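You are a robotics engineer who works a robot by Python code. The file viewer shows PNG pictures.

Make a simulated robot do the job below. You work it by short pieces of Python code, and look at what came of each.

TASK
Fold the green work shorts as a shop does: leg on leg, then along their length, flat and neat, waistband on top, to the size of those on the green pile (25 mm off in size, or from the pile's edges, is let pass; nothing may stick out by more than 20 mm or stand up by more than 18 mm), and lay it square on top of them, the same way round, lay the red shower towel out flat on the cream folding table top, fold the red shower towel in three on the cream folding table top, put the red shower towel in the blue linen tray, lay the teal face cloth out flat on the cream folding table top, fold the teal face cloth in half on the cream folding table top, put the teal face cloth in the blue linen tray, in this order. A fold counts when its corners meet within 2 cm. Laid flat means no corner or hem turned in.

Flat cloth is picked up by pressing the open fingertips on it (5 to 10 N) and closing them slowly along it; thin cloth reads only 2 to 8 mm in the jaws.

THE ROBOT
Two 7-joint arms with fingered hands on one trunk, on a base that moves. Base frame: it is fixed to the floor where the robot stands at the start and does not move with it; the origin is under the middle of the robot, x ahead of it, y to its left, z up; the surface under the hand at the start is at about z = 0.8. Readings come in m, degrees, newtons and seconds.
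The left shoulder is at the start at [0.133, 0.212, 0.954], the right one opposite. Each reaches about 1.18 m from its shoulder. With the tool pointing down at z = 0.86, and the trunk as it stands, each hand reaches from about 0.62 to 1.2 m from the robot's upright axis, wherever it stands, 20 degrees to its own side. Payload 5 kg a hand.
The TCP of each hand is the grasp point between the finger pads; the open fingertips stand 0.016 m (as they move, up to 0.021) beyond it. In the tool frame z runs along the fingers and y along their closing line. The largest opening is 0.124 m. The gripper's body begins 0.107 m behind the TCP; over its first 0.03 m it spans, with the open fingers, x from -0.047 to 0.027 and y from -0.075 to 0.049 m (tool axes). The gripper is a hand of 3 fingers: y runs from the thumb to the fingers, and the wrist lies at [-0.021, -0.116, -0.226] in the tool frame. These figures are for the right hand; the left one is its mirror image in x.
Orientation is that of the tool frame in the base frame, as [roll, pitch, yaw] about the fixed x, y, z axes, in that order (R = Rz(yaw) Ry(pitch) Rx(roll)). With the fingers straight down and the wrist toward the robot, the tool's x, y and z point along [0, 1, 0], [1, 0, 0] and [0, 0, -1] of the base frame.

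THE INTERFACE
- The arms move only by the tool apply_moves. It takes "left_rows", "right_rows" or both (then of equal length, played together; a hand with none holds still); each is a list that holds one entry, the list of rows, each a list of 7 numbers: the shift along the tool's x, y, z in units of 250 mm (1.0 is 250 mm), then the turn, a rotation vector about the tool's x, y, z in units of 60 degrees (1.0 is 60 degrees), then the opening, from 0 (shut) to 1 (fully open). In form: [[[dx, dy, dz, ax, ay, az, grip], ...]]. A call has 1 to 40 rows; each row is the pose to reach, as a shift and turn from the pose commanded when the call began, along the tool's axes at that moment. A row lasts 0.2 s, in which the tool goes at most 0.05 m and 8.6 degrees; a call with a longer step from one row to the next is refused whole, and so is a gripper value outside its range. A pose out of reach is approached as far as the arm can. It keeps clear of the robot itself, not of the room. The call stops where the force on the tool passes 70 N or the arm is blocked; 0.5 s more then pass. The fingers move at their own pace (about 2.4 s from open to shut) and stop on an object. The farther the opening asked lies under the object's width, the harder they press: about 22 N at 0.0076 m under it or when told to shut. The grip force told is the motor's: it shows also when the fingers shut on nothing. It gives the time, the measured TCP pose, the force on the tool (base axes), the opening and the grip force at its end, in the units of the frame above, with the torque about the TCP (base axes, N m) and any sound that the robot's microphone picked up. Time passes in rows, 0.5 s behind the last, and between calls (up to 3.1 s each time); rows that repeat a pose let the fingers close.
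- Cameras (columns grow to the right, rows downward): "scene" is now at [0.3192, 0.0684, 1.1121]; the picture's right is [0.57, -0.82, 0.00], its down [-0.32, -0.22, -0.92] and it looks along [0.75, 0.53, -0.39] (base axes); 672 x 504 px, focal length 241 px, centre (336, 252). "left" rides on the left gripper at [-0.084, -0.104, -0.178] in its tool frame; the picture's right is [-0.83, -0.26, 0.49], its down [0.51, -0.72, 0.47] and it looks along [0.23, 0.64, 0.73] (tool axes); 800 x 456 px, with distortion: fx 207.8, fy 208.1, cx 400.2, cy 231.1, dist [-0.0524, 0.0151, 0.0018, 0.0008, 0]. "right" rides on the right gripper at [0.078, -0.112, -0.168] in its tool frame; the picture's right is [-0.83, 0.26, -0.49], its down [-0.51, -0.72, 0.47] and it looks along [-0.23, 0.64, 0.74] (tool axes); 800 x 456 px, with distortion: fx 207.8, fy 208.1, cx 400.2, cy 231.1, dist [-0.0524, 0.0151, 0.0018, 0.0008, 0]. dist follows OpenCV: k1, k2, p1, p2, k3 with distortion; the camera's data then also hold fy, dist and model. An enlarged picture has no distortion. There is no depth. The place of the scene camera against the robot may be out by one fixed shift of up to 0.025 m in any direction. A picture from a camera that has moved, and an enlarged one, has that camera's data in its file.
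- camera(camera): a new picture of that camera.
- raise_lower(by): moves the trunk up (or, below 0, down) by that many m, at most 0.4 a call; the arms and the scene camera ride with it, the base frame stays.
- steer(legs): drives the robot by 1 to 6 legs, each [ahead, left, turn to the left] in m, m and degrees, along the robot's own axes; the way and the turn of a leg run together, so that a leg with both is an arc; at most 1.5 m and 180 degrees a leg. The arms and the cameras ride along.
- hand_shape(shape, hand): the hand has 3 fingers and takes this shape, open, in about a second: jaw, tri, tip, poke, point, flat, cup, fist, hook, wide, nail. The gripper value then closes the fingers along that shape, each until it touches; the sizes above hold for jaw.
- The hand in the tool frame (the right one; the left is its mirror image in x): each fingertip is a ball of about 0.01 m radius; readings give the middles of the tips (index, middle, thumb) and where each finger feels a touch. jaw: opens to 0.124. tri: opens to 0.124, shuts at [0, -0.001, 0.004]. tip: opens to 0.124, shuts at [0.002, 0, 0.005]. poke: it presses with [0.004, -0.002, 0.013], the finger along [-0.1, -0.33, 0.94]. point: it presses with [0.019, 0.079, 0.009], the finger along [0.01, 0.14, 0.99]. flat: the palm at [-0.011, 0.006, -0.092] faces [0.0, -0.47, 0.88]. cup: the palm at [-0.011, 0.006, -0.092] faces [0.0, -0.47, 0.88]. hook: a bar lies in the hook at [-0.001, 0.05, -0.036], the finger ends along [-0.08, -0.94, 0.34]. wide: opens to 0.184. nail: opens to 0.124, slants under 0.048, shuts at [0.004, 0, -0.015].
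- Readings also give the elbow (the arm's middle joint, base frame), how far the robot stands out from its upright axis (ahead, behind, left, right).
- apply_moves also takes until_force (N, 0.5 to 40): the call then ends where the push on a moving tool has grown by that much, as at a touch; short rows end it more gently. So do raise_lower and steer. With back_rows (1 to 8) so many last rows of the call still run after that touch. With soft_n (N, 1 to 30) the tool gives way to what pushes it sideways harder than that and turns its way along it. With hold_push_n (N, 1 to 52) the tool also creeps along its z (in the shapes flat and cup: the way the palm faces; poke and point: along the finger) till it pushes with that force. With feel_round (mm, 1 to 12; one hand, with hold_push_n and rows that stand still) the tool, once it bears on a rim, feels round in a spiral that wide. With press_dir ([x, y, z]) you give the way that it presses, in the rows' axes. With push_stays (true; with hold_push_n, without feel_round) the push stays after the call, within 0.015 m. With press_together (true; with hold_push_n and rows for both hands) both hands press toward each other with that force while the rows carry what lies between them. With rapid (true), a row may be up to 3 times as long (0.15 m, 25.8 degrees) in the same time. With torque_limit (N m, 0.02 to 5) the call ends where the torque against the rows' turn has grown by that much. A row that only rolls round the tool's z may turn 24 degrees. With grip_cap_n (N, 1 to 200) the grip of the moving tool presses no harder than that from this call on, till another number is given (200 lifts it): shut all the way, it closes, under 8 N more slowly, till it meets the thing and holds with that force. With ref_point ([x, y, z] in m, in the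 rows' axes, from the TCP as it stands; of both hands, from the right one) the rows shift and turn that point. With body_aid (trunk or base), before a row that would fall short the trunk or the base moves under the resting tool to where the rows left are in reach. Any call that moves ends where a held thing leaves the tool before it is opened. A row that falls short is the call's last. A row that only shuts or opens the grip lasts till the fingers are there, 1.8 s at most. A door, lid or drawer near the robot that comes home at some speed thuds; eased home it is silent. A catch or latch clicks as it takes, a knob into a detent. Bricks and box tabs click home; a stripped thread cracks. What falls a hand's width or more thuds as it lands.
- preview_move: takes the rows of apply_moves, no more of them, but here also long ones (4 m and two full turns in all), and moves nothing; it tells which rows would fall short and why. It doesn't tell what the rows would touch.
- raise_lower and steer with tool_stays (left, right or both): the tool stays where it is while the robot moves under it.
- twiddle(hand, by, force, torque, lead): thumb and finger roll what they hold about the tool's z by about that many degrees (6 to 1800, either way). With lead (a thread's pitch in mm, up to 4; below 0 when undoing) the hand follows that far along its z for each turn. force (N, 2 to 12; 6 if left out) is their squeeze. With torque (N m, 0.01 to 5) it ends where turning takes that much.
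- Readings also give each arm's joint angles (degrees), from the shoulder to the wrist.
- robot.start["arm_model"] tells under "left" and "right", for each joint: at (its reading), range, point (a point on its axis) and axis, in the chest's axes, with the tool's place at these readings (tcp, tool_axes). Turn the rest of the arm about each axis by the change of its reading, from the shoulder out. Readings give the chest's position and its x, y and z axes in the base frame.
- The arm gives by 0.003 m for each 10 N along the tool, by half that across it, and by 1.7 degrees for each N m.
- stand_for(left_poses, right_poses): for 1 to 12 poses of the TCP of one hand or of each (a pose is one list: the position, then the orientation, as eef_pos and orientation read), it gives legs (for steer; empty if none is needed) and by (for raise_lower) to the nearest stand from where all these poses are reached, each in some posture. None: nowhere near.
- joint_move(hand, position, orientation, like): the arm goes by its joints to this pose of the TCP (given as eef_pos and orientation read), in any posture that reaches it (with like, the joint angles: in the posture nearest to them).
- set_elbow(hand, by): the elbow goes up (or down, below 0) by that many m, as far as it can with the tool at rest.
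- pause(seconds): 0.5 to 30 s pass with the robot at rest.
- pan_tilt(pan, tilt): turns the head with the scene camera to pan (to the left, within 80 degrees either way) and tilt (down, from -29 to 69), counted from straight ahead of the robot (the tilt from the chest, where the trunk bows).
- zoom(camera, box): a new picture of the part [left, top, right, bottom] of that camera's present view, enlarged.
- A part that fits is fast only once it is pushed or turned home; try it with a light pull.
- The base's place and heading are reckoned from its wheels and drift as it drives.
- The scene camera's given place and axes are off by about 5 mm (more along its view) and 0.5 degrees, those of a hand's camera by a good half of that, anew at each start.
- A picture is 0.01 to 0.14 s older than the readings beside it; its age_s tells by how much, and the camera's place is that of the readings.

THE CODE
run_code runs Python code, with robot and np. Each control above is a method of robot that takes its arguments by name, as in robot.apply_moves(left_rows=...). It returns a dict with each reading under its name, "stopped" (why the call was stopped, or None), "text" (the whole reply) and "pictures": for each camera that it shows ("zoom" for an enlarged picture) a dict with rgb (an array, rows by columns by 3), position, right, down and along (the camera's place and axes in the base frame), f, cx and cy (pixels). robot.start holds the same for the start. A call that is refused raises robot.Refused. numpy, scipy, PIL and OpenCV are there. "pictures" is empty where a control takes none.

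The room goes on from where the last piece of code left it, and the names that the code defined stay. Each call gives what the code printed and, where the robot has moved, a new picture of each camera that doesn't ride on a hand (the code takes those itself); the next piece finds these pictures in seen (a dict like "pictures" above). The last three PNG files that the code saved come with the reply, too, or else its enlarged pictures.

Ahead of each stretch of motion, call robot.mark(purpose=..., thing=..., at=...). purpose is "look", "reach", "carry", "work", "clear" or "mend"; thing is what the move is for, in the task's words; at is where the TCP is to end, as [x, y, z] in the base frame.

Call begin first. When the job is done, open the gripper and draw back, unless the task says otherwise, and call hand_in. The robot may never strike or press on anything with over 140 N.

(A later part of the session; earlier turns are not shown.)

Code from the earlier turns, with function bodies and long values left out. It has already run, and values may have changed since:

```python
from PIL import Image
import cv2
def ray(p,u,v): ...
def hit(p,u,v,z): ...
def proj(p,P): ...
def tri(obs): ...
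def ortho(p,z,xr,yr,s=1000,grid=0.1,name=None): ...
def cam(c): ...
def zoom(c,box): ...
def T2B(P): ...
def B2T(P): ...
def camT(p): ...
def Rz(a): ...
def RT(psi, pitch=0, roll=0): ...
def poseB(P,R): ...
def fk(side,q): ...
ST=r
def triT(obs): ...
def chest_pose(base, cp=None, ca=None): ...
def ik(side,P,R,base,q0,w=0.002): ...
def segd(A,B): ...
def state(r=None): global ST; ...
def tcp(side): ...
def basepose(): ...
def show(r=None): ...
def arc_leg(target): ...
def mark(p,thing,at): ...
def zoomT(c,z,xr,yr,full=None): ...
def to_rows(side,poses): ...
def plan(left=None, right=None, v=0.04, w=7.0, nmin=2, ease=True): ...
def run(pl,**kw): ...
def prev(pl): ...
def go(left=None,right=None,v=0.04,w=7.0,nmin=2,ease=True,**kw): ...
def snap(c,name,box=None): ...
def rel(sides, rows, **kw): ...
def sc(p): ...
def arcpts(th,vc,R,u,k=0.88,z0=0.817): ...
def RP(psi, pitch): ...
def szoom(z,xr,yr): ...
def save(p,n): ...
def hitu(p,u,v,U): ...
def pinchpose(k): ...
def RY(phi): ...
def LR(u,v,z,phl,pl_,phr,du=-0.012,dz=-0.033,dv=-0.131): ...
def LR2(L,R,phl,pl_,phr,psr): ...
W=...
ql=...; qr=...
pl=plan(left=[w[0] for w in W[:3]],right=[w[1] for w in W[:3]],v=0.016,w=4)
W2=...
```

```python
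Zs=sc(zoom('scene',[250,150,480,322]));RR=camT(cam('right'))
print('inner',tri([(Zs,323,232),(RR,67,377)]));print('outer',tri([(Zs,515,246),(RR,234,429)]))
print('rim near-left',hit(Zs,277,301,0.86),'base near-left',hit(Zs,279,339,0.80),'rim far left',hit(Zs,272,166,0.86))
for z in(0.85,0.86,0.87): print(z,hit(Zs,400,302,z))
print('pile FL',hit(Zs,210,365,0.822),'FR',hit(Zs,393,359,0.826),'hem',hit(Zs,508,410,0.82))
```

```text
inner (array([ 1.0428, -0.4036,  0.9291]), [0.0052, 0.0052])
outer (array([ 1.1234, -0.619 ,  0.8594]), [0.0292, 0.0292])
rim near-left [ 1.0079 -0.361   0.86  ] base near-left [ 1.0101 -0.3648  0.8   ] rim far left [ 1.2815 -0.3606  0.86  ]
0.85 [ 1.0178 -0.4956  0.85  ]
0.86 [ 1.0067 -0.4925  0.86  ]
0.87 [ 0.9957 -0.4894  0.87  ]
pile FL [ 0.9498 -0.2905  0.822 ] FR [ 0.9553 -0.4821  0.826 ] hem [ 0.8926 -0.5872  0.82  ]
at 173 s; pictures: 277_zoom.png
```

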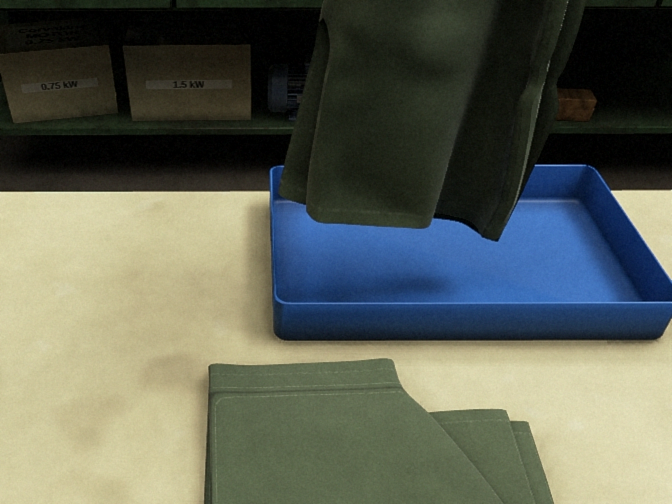

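```python
W3=[LR2([1.11,-0.428,1.29],[1.115,-0.557,1.243],45,50,30,20),
    LR2([1.01,-0.412,1.21],[1.018,-0.542,1.17],48,50,32,16),
    LR2([0.915,-0.39,1.125],[0.93,-0.521,1.092],52,50,38,14)]
pl=plan(left=[w[0] for w in W3],right=[w[1] for w in W3],v=0.018,w=4)
prev(pl)
mark('work','green work shorts',W3[-1][0][0])
show(run(pl))
snap('right','a.png');snap('left','b.png');snap('scene','c.png',[250,170,520,372]);
```

```text
rows 21 every row is in reach
left fingertips at the last pose, as now bent (base frame): [[0.987, -0.081, 1.126], [1.001, -0.069, 1.142], [0.995, -0.059, 1.118]]
right fingertips at the last pose, as now bent (base frame): [[1.059, -0.164, 1.096], [1.07, -0.186, 1.099], [1.045, -0.182, 1.086]]
t 178.6 stopped None base [ 0.1921 -0.3373 -0.1   ]
left [ 0.9149 -0.3906  1.1251] z [ 0.56 -0.76 -0.33] y [-0.56 -0.64  0.53] F [-0.4  0.3 -2.1] gap 0.0066 ff 21.7 
    q [64.5, 21.9, -21.9, 107.2, 103.7, -57.3, -94.6] elb [0.56 0.04 0.89]
right [ 0.9303 -0.5211  1.0921] z [ 0.61 -0.   -0.79] y [0.77 0.25 0.59] F [-0.2 -0.2 -0.2] gap 0.012 ff 22.1 
    q [63.1, 45.8, -27.9, 132.2, 17.8, -70.2, 35.1] elb [ 0.5  -0.88  0.97]
  > left joints allow a turn about the tool's z of: [260.0, -190.0]
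  > right joints allow a turn about the tool's z of: [120.0, -240.0]
at 179 s; pictures: scene, a.png, b.png, c.png
```

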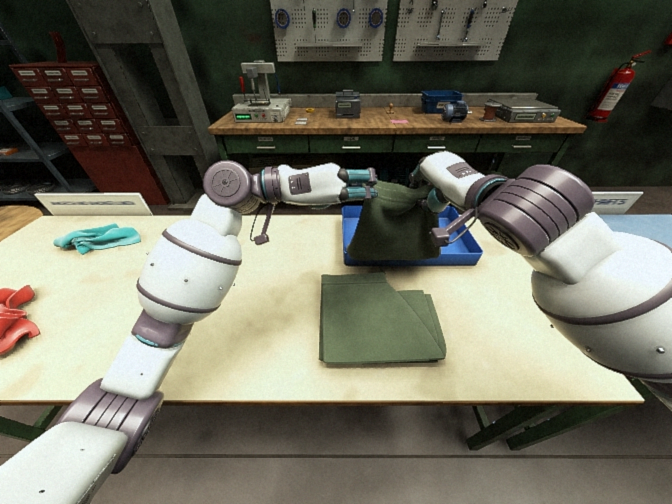

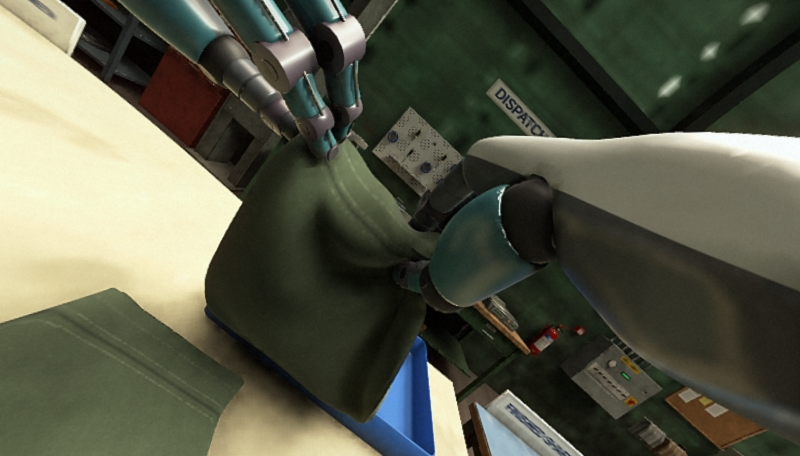

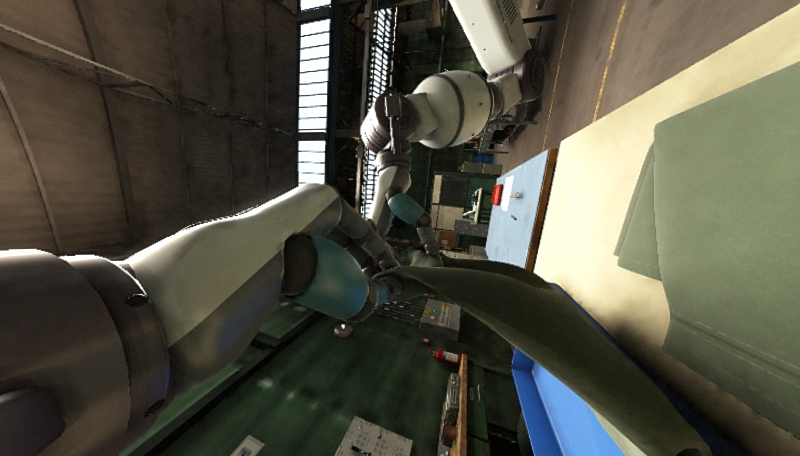

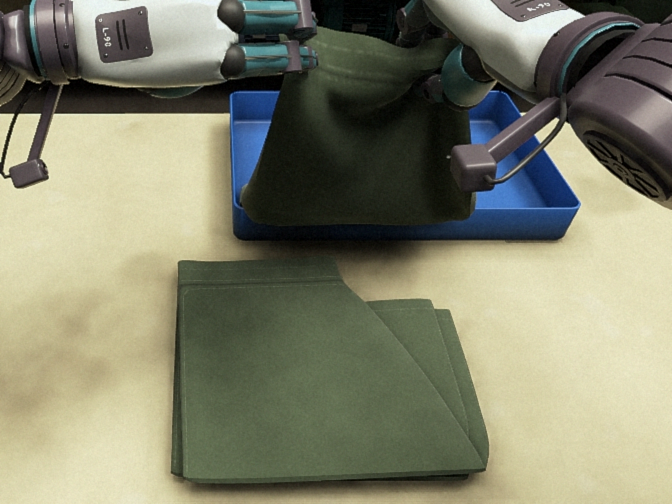

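```python
mark('work','green work shorts',[0.70,-0.35,1.125])
show(robot.steer(legs=[[-0.215,0.04,0.0]]))
snap('right','a.png');snap('left','b.png');snap('scene','c.png',[270,160,500,332]);
```

```text
t 181.2 stopped None base [-0.0199 -0.2997  0.1   ]
left [ 0.7032 -0.351   1.1245] z [ 0.56 -0.76 -0.33] y [-0.56 -0.64  0.53] F [-0.2  0.6 -2.4] gap 0.0066 ff 21.8 
    q [64.6, 21.9, -21.9, 107.2, 103.7, -57.4, -94.6] elb [0.35 0.08 0.89]
right [ 0.7186 -0.4816  1.0914] z [ 0.62 -0.   -0.79] y [0.76 0.25 0.6 ] F [-0.2  0.2 -0.6] gap 0.012 ff 21.6 
    q [63.2, 46.2, -28.3, 132.2, 17.6, -69.9, 35.6] elb [ 0.28 -0.84  0.97]
at 182 s; pictures: scene, a.png, b.png, c.png
```

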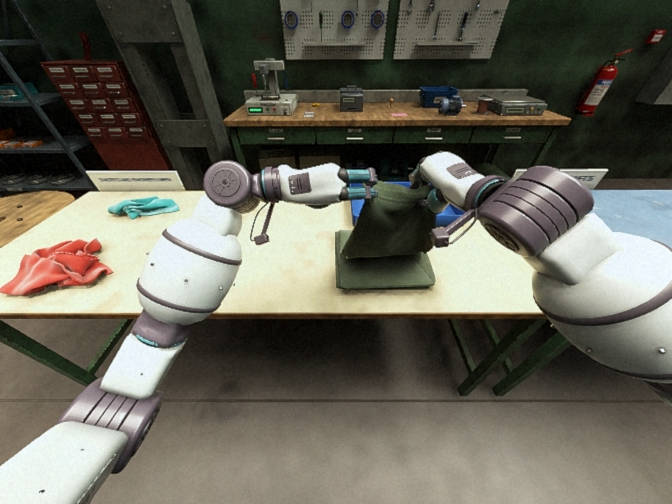

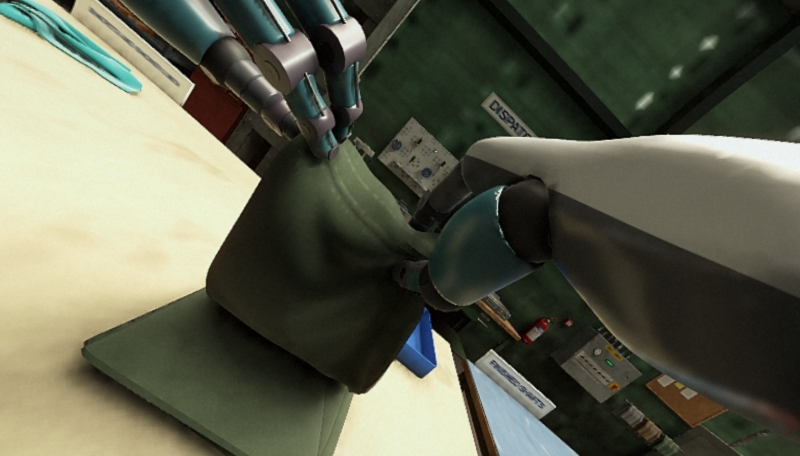

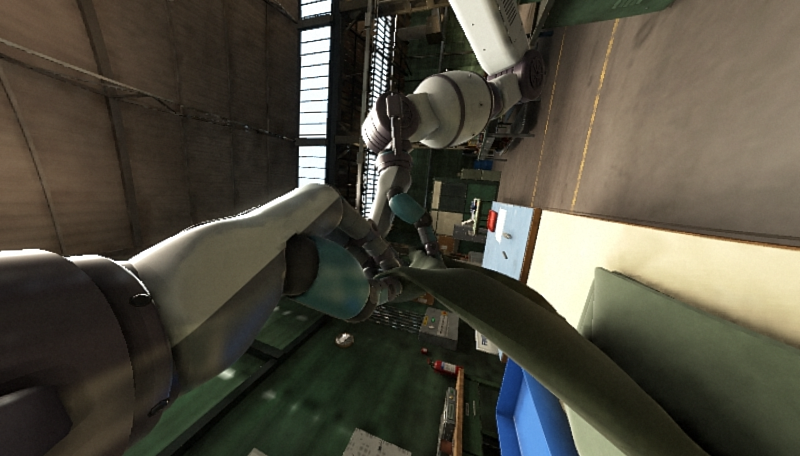

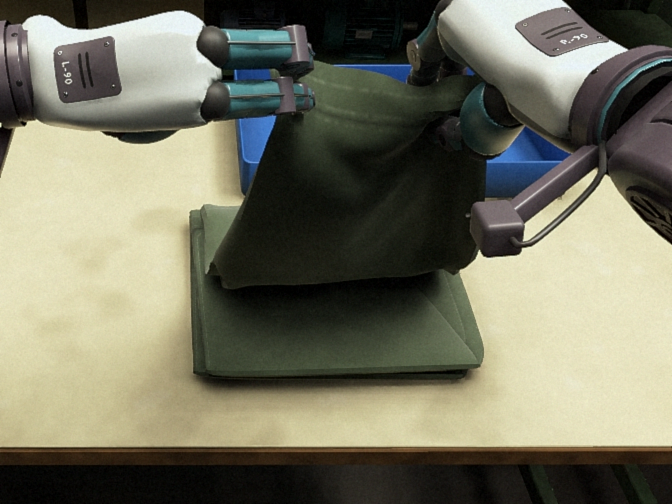

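```python
Zs=sc(zoom('scene',[325,215,445,305]));save(Zs,'a.png')
ortho(Zs,0.826,(0.62,1.05),(-0.7,-0.22),2000,0.05,name='b.png');
```

```text
at 182 s; pictures: a.png, b.png
```

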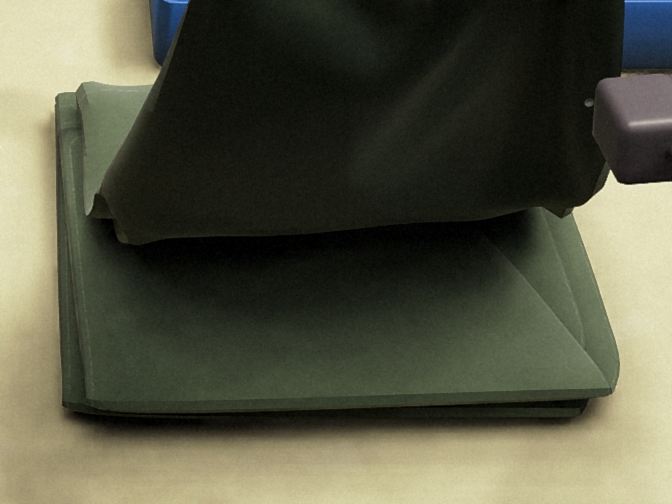

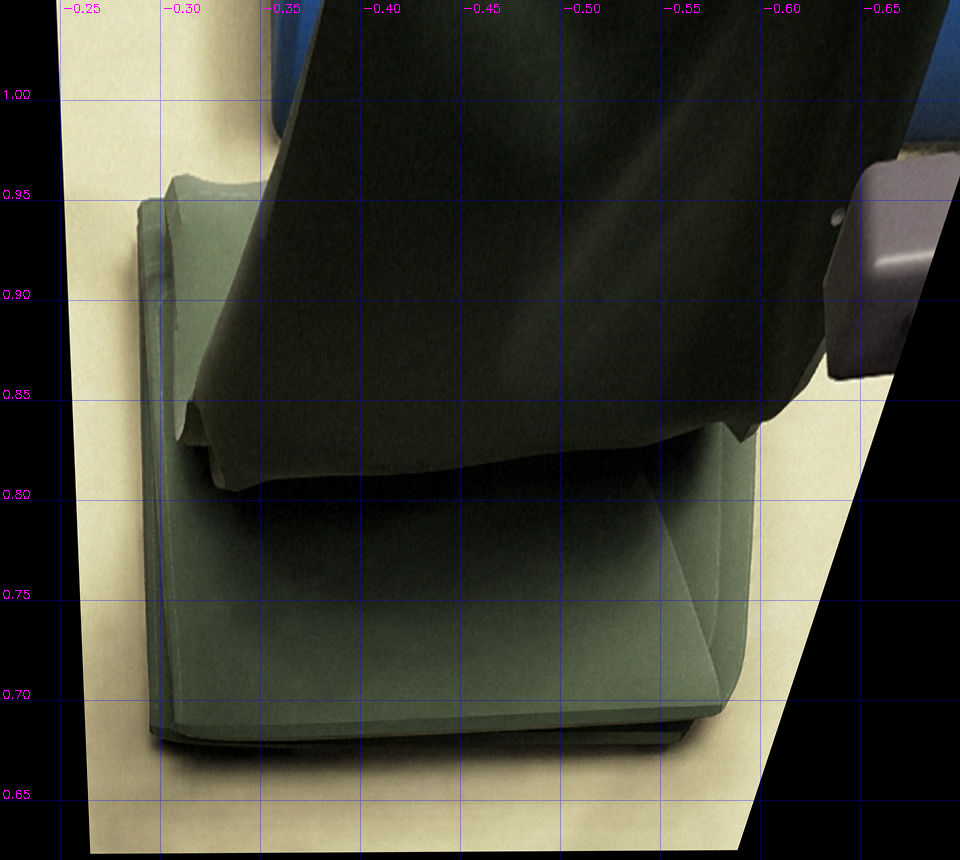

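```python
w=LR2([0.642,-0.335,1.118],[0.654,-0.467,1.095],52,50,38,18)
pl=plan(left=[w[0]],right=[w[1]],v=0.012,w=4)
prev(pl)
mark('work','green work shorts',w[0][0])
show(run(pl))
Zs=sc(zoom('scene',[325,215,445,305]));save(Zs,'a.png')
ortho(Zs,0.826,(0.62,1.05),(-0.7,-0.22),2000,0.05,name='b.png');snap('right','c.png');
```

```text
rows 8 every row is in reach
left fingertips at the last pose, as now bent (base frame): [[0.711, -0.119, 1.119], [0.725, -0.108, 1.136], [0.718, -0.098, 1.112]]
right fingertips at the last pose, as now bent (base frame): [[0.779, -0.205, 1.099], [0.791, -0.226, 1.103], [0.766, -0.225, 1.09]]
t 183.9 stopped None base [-0.0201 -0.2996  0.1   ]
left [ 0.6414 -0.3348  1.1184] z [ 0.55 -0.76 -0.33] y [-0.56 -0.64  0.53] F [ 0.   0.3 -1.9] gap 0.0066 ff 22.1 
    q [58.8, 25.4, -19.9, 116.5, 103.3, -56.2, -91.4] elb [0.31 0.11 0.87]
right [ 0.6533 -0.4675  1.0951] z [ 0.62 -0.   -0.79] y [0.75 0.31 0.59] F [ 0.3  0.1 -1.1] gap 0.012 ff 21.8 
    q [60.6, 48.8, -27.5, 141.0, 18.2, -73.8, 35.7] elb [ 0.26 -0.86  0.97]
  > left joints allow a turn about the tool's z of: [250.0, -190.0]
  > right joints allow a turn about the tool's z of: [120.0, -270.0]
at 184 s; pictures: scene, a.png, b.png, c.png
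```

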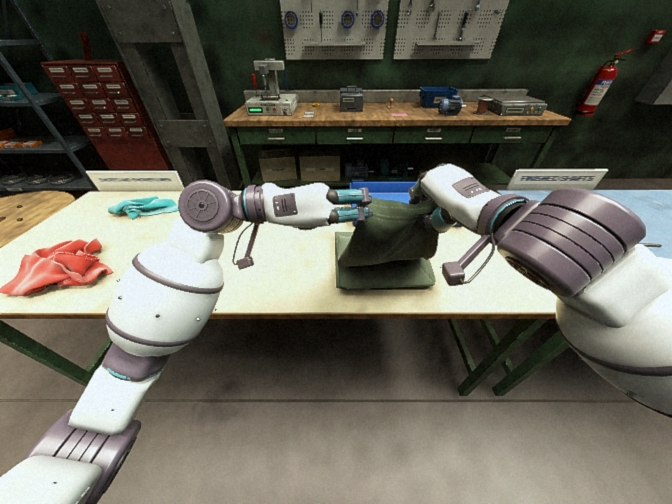

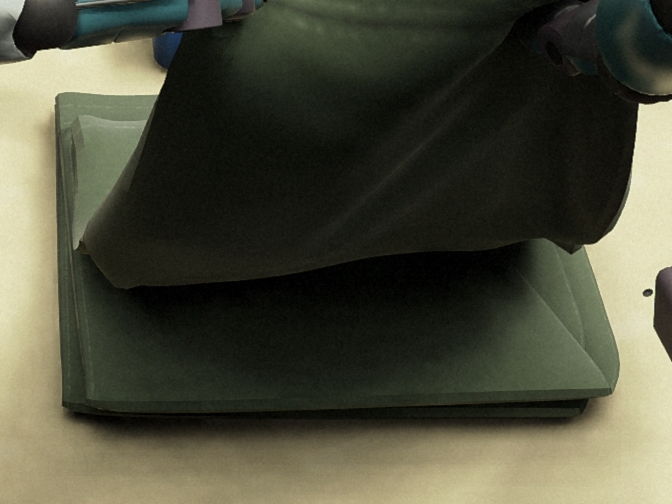

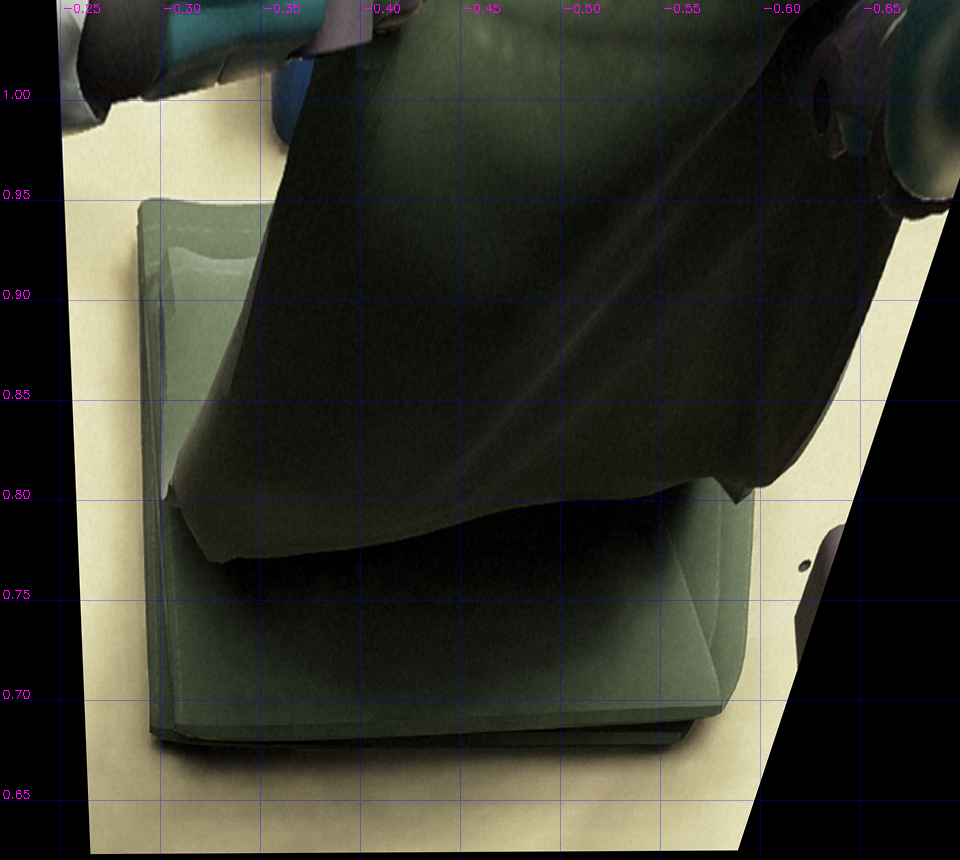

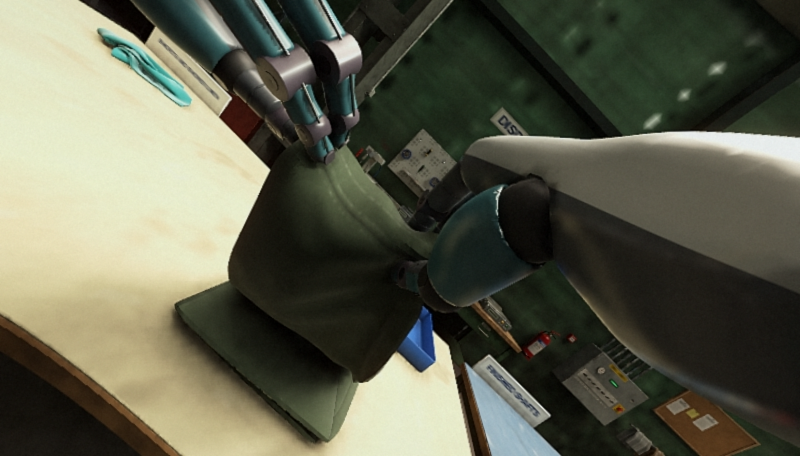

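```python
w=LR2([0.642,-0.343,1.150],[0.655,-0.475,1.124],50,50,37,18)
mark('work','green work shorts',w[0][0])
show(go(left=[w[0]],right=[w[1]],v=0.008,w=4))
Zs=sc(zoom('scene',[325,215,445,305]));save(Zs,'a.png')
ortho(Zs,0.826,(0.62,1.05),(-0.7,-0.22),2000,0.05,name='b.png');snap('left','c.png');
```

```text
t 185.9 stopped None base [-0.0201 -0.2996  0.1   ]
left [ 0.6418 -0.3436  1.1493] z [ 0.55 -0.76 -0.35] y [-0.54 -0.64  0.54] F [-0.2  0.3 -2.2] gap 0.0066 ff 22.0 
    q [62.5, 25.2, -21.0, 116.9, 101.6, -55.6, -85.1] elb [0.33 0.11 0.89]
right [ 0.655  -0.4749  1.1234] z [ 0.6  0.  -0.8] y [0.76 0.31 0.57] F [-0.1  0.3 -1.1] gap 0.012 ff 21.9 
    q [64.8, 49.9, -26.4, 140.4, 24.4, -75.7, 35.0] elb [ 0.28 -0.86  1.  ]
  > left joints allow a turn about the tool's z of: [250.0, -180.0]
  > right joints allow a turn about the tool's z of: [110.0, -260.0]
at 187 s; pictures: scene, a.png, b.png, c.png
```

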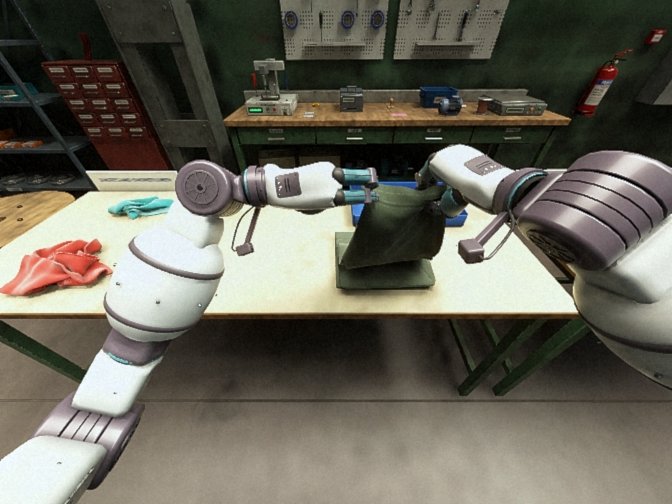

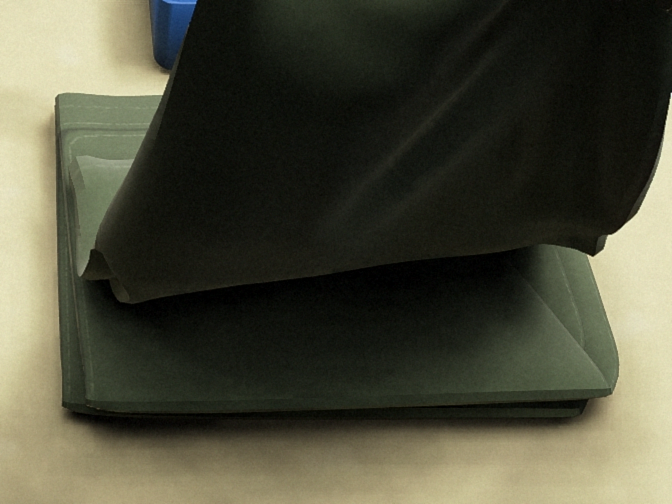

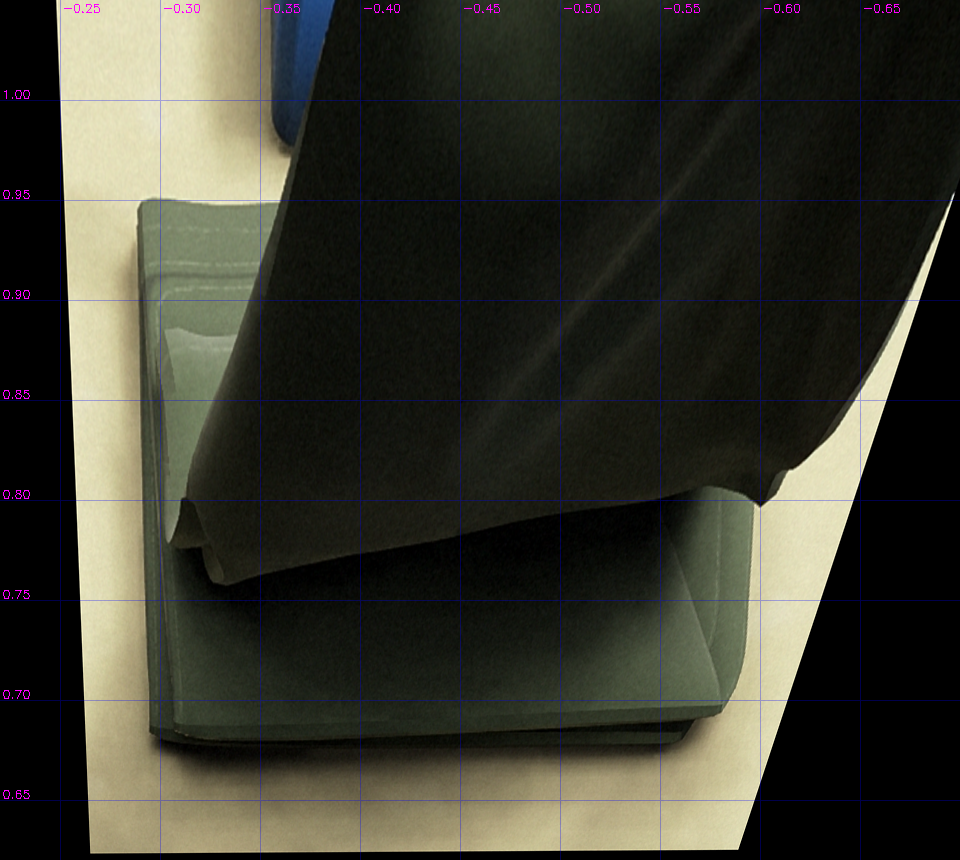

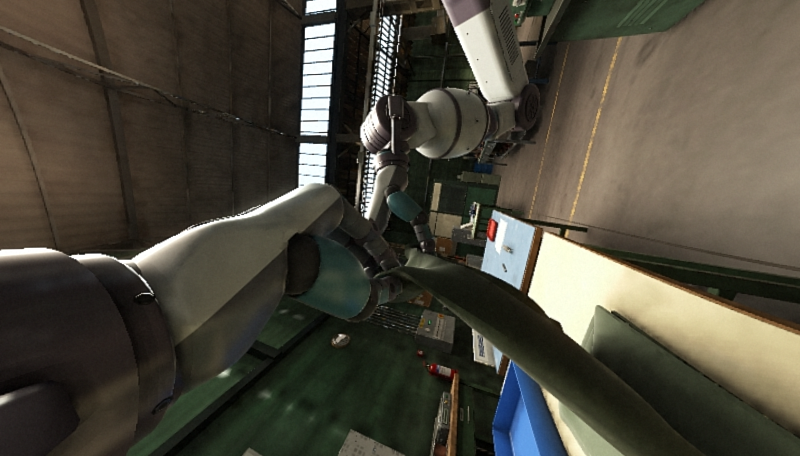

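```python
W4=[LR2([0.70,-0.332,1.092],[0.705,-0.464,1.063],42,48,28,16),
    LR2([0.78,-0.324,1.064],[0.772,-0.457,1.035],30,44,17,13),
    LR2([0.842,-0.318,1.013],[0.822,-0.451,0.987],18,40,8,10),
    LR2([0.892,-0.314,0.932],[0.862,-0.448,0.915],7,35,0,8),
    LR2([0.912,-0.313,0.878],[0.878,-0.447,0.87],2,32,-4,8)]
pl=plan(left=[w[0] for w in W4],right=[w[1] for w in W4],v=0.018,w=4)
prev(pl);
```

```text
rows 24 every row is in reach
left fingertips at the last pose, as now bent (base frame): [[0.963, -0.008, 0.883], [0.983, 0.006, 0.882], [0.959, 0.013, 0.873]]
right fingertips at the last pose, as now bent (base frame): [[0.986, -0.112, 0.865], [0.995, -0.134, 0.865], [0.968, -0.129, 0.87]]
at 187 s; pictures: scene
```

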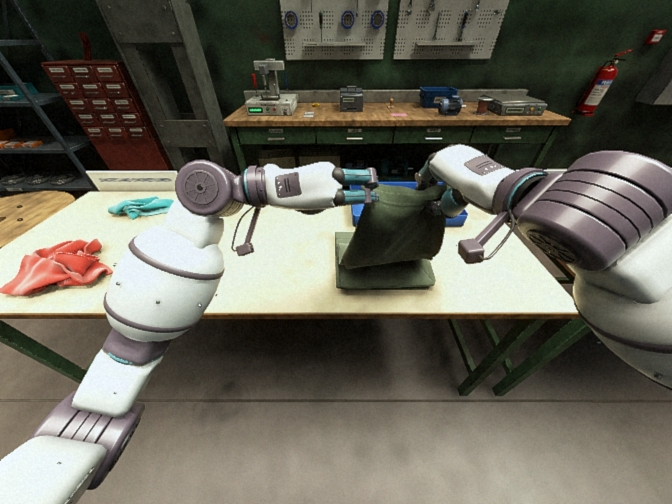

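```python
mark('work','green work shorts',W4[-1][0][0])
show(run(pl))
Zs=sc(zoom('scene',[320,200,460,305]));save(Zs,'a.png')
ortho(Zs,0.835,(0.62,1.05),(-0.7,-0.22),2000,0.05,name='b.png');snap('right','c.png');
```

```text
t 191.8 stopped None base [-0.0201 -0.2996  0.1   ]
left [ 0.9112 -0.3124  0.8782] z [ 0.08 -0.53 -0.85] y [ 0.07 -0.84  0.53] F [-0.3  0.1 -0.6] gap 0.0062 ff 22.0 
    q [85.9, 11.3, -34.2, 43.6, 101.1, -72.9, -80.7] elb [ 0.47 -0.01  1.01]
right [ 0.877  -0.4456  0.871 ] z [-0.07  0.   -1.  ] y [ 0.99  0.14 -0.07] F [0.7 0.3 0.3] gap 0.0106 ff 21.7 
    q [78.6, 26.2, -40.2, 83.1, 35.8, -79.6, 25.1] elb [ 0.42 -0.7   0.98]
  > left joints allow a turn about the tool's z of: [20.0, -210.0]
  > right joints allow a turn about the tool's z of: [130.0, -110.0]
at 192 s; pictures: scene, a.png, b.png, c.png
```

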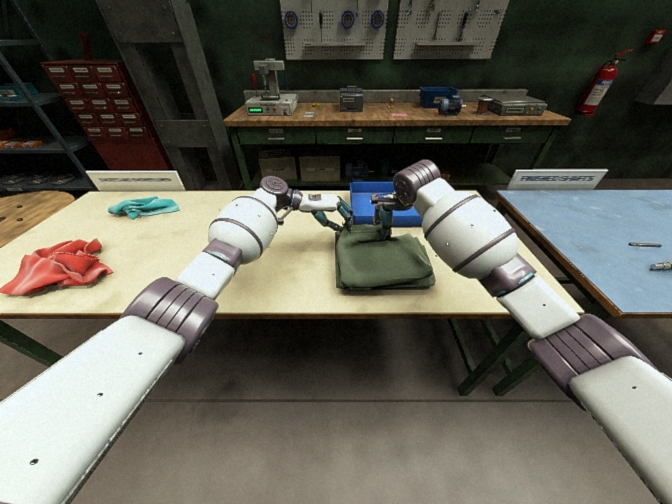

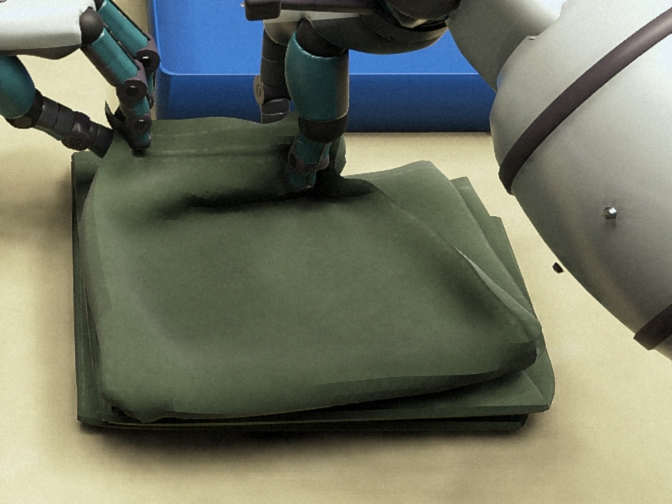

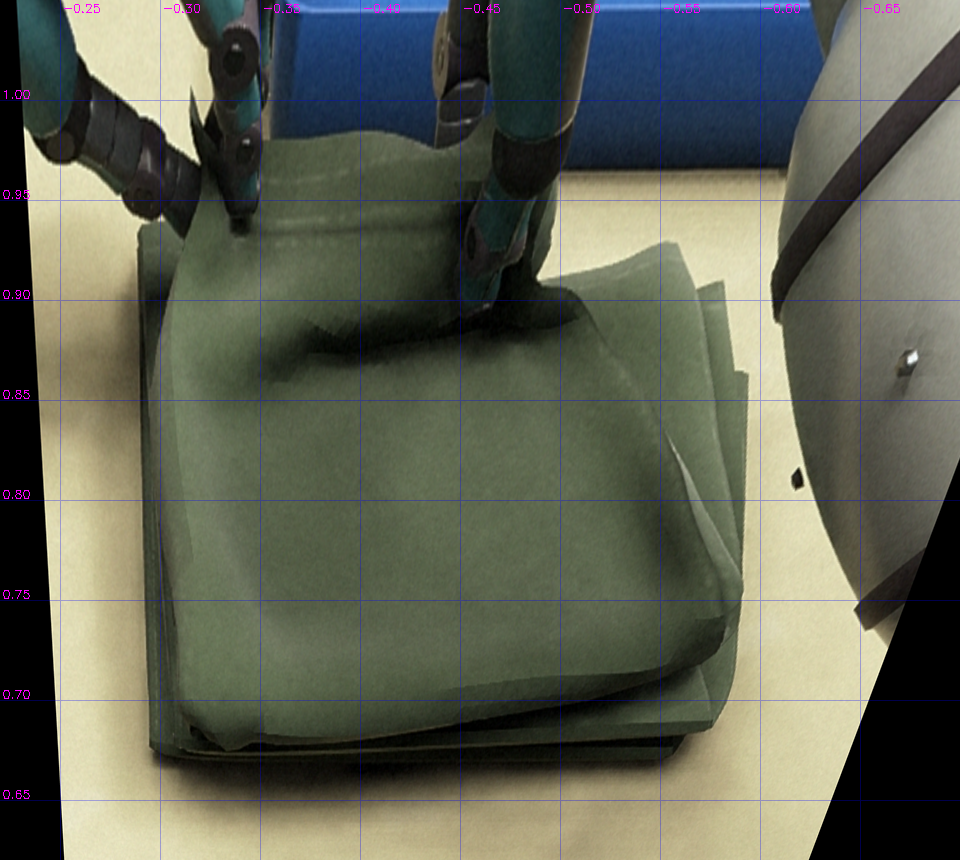

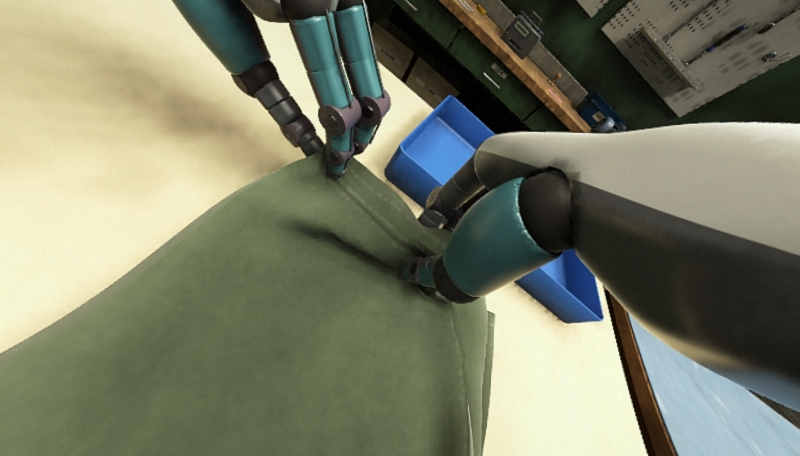

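```python
mark('carry','green work shorts',[0.917,-0.311,0.858])
show(go(left=[([0.917,-0.311,0.860],RT(-84,32),0)],right=[([0.880,-0.447,0.857],RT(8,-6),0)],v=0.008,w=4))
mark('clear','green work shorts',[0.905,-0.444,0.862])
show(go(right=[([0.912,-0.443,0.861],RT(8,-4),0.55)],v=0.004,w=4,ease=False))
Zs=sc(zoom('scene',[320,200,460,305]));save(Zs,'a.png')
snap('right','b.png',[240,130,540,370]);
```

```text
t 193.7 stopped None base [-0.0201 -0.2996  0.1   ]
left [ 0.9177 -0.3105  0.86  ] z [ 0.06 -0.52 -0.85] y [ 0.09 -0.85  0.53] F [-0.8 -0.7 -0.3] gap 0.0064 ff 21.3 
    q [87.4, 9.4, -34.0, 37.1, 101.1, -73.9, -83.1] elb [ 0.48 -0.03  1.02]
right [ 0.8806 -0.447   0.8596] z [-0.1  -0.01 -0.99] y [ 0.99  0.14 -0.1 ] F [-0.1  0.7  5.2] gap 0.0106 ff 22.1 
    q [79.3, 25.2, -40.8, 80.2, 36.2, -80.2, 24.0] elb [ 0.42 -0.69  0.98]
  > left joints allow a turn about the tool's z of: [10.0, -200.0]
  > right joints allow a turn about the tool's z of: [80.0, -100.0]
t 195.8 stopped None base [-0.02   -0.2996  0.1   ]
left [ 0.9184 -0.3105  0.8595] z [ 0.06 -0.52 -0.85] y [ 0.09 -0.85  0.53] F [-0.1  0.3 -0.7] gap 0.0064 ff 22.5 
    q [87.4, 9.5, -34.0, 37.2, 101.1, -73.8, -83.0] elb [ 0.48 -0.03  1.02]
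right [ 0.9124 -0.4436  0.858 ] z [-0.07 -0.01 -1.  ] y [ 0.99  0.14 -0.07] F [ 0.4 -0.   0.3] gap 0.0558 ff 0.0 
    q [81.1, 23.1, -40.9, 75.0, 34.9, -76.6, 22.3] elb [ 0.43 -0.67  0.99]
  > right joints allow a turn about the tool's z of: [110.0, -90.0]
at 196 s; pictures: scene, a.png, b.png
```

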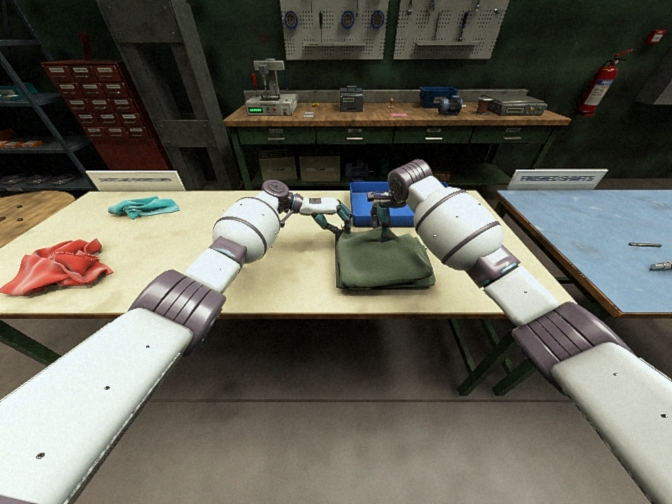

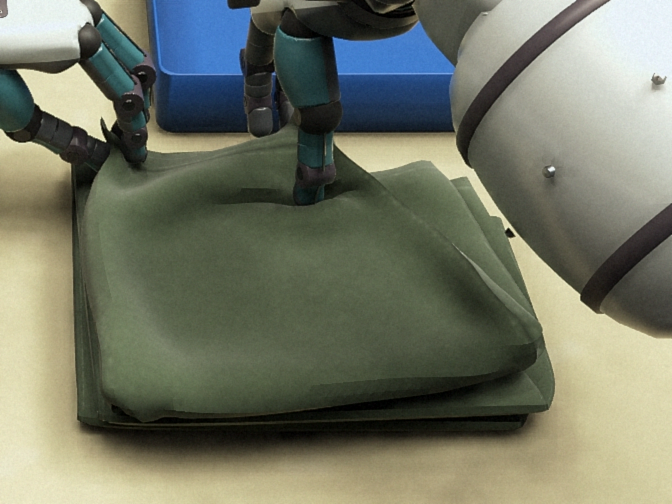

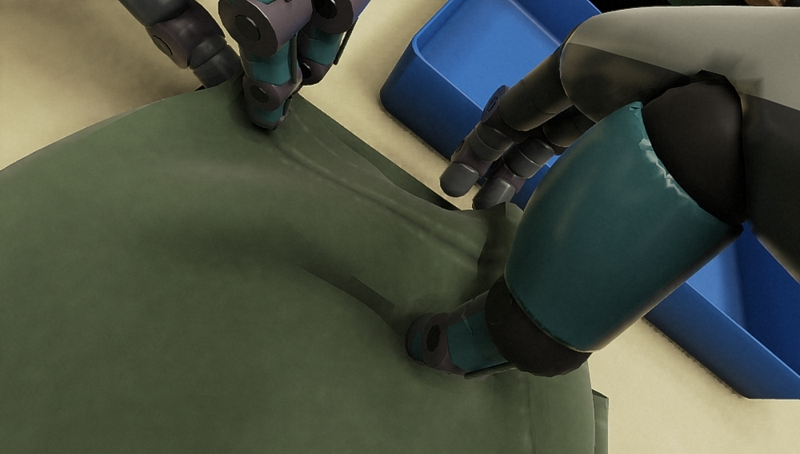

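```python
mark('clear','green work shorts',[0.88,-0.22,0.93])
show(go(left=[([0.918,-0.296,0.860],RT(-84,26),0.3),([0.915,-0.28,0.885],RT(-75,20),0.4),([0.88,-0.20,0.93],RT(-45,12),0.45)],
        right=[([0.915,-0.444,0.868],RT(8,-3),0.56),([0.918,-0.46,0.90],RT(14,0),0.56),([0.88,-0.60,0.94],RT(35,8),0.5)],v=0.018,w=6))
Zs=sc(zoom('scene',[320,210,450,305]));save(Zs,'a.png')
ZL=zoomT('left',0.84,(0.66,0.98),(-0.62,-0.28));save(ZL,'b.png');ZR=zoomT('right',0.84,(0.66,0.98),(-0.62,-0.28));save(ZR,'c.png')
```

```text
t 199.4 stopped None base [-0.02   -0.2996  0.1   ]
left [ 0.8801 -0.1997  0.9299] z [ 0.15 -0.15 -0.98] y [ 0.69 -0.69  0.21] F [-0.1  0.3 -0.4] gap 0.0518 ff 0.0 
    q [83.4, 32.2, -46.5, 83.4, 66.4, -58.5, -11.2] elb [0.41 0.15 1.01]
right [ 0.8798 -0.5997  0.9398] z [ 0.12  0.08 -0.99] y [0.81 0.57 0.14] F [0.3 0.3 0. ] gap 0.0628 ff 0.0 
    q [76.7, 40.0, -29.8, 81.3, 65.8, -67.9, -17.4] elb [ 0.36 -0.8   1.01]
  > left joints allow a turn about the tool's z of: [150.0, -180.0]
  > right joints allow a turn about the tool's z of: [110.0, -110.0]
at 199 s; pictures: scene, a.png, b.png, c.png
```

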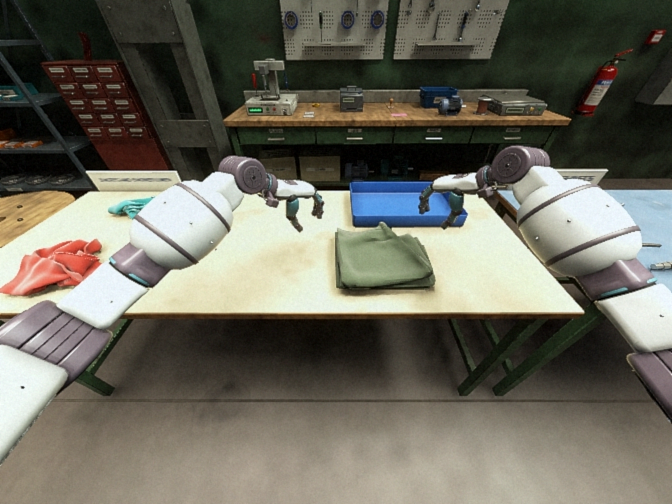

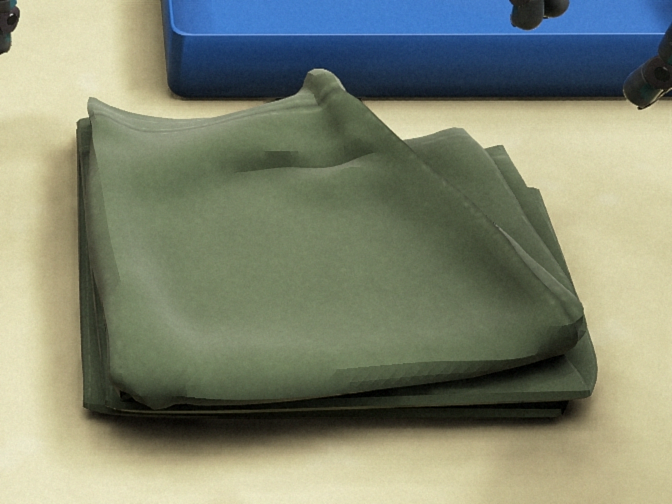

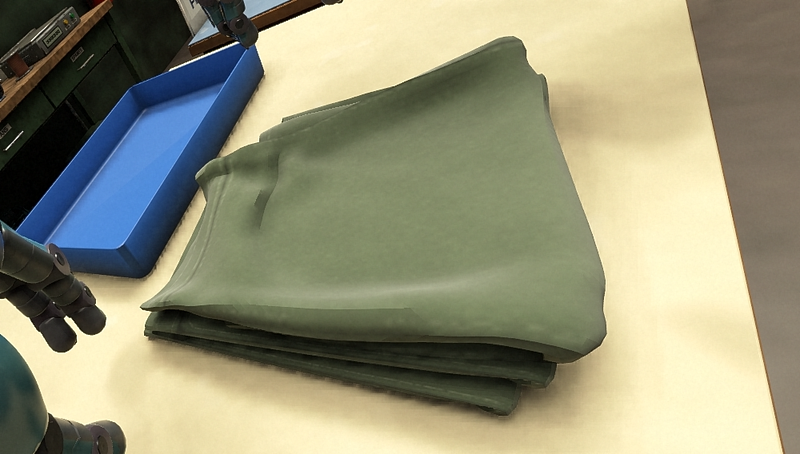

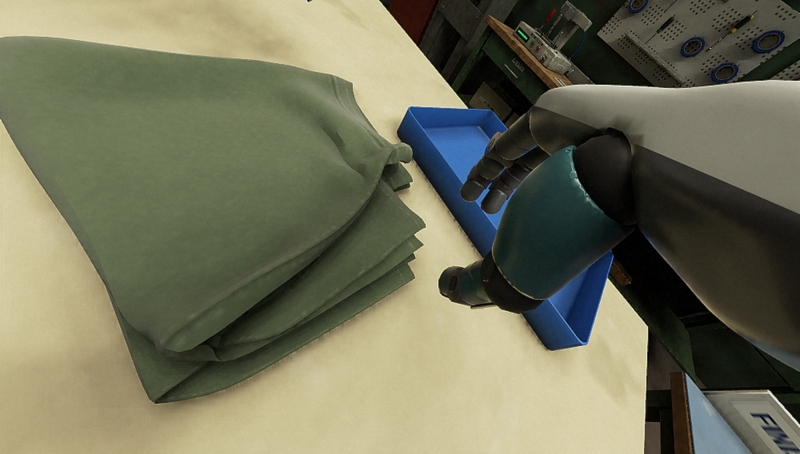

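```python
print('A',tri([(Zs,318,70),(ZL,197,177),(ZR,404,146)]))
print('B',tri([(Zs,89,98),(ZL,140,306),(ZR,333,76)]),tri([(Zs,89,98),(ZL,140,306)]))
print('C',tri([(Zs,583,316),(ZL,515,37),(ZR,162,346)]))
print('pileFL',tri([(Zs,78,122),(ZL,146,322)]))
print('pileNL',tri([(Zs,108,408),(ZL,548,381)]))
print('pileNR',tri([(Zs,591,396),(ZR,155,403)]))
print('hem up',tri([(Zs,465,129),(ZL,260,136),(ZR,425,226)]))
print('hem low',tri([(Zs,502,146),(ZL,282,119),(ZR,423,245)]))
print('pile hem',tri([(Zs,538,188),(ZR,414,277)]))
def avgzoom(c,z,xr,yr,n=4):
    ps=[(szoom(z,xr,yr) if c=='scene' else zoomT(c,z,xr,yr)) for _ in range(n)]
    p=dict(ps[0]);p['rgb']=np.mean([q['rgb'] for q in ps],0).round().astype(np.uint8);return p
def enh(im,k=4,s=12):
    g=cv2.cvtColor(im,cv2.COLOR_RGB2GRAY).astype(np.float32);b=cv2.GaussianBlur(g,(0,0),s)
    return np.clip(128+128*k*(g-b)/(b+5),0,255).astype(np.uint8)
AL=avgzoom('left',0.84,(0.66,0.98),(-0.62,-0.28));AR=avgzoom('right',0.84,(0.66,0.98),(-0.62,-0.28));AS=avgzoom('scene',0.84,(0.66,0.98),(-0.62,-0.28))
ims=[ortho(p,0.845,(0.64,1.0),(-0.63,-0.27),1500,0) for p in(AL,AR,AS)]
Image.fromarray(np.vstack([np.hstack(ims),np.hstack([cv2.cvtColor(enh(i),cv2.COLOR_GRAY2RGB) for i in ims])])).save('a.png')
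```

```text
A (array([ 0.9494, -0.4508,  0.8679]), [0.0054, 0.0062, 0.006])
B (array([ 0.9308, -0.2921,  0.8568]), [0.0054, 0.0119, 0.0116]) (array([ 0.9633, -0.2983,  0.8373]), [0.0027, 0.0027])
C (array([ 0.7178, -0.5655,  0.869 ]), [0.0061, 0.0064, 0.0054])
pileFL (array([ 0.964 , -0.2911,  0.8167]), [0.0041, 0.0041])
pileNL (array([ 0.6949, -0.3105,  0.8138]), [0.002, 0.002])
pileNR (array([ 0.6989, -0.5804,  0.8217]), [0.003, 0.003])
hem up (array([ 0.9301, -0.5563,  0.833 ]), [0.0044, 0.005, 0.0046])
hem low (array([ 0.9095, -0.5771,  0.8354]), [0.004, 0.005, 0.0042])
pile hem (array([ 0.8804, -0.6005,  0.8221]), [0.0012, 0.0012])
at 199 s; pictures: a.png
```

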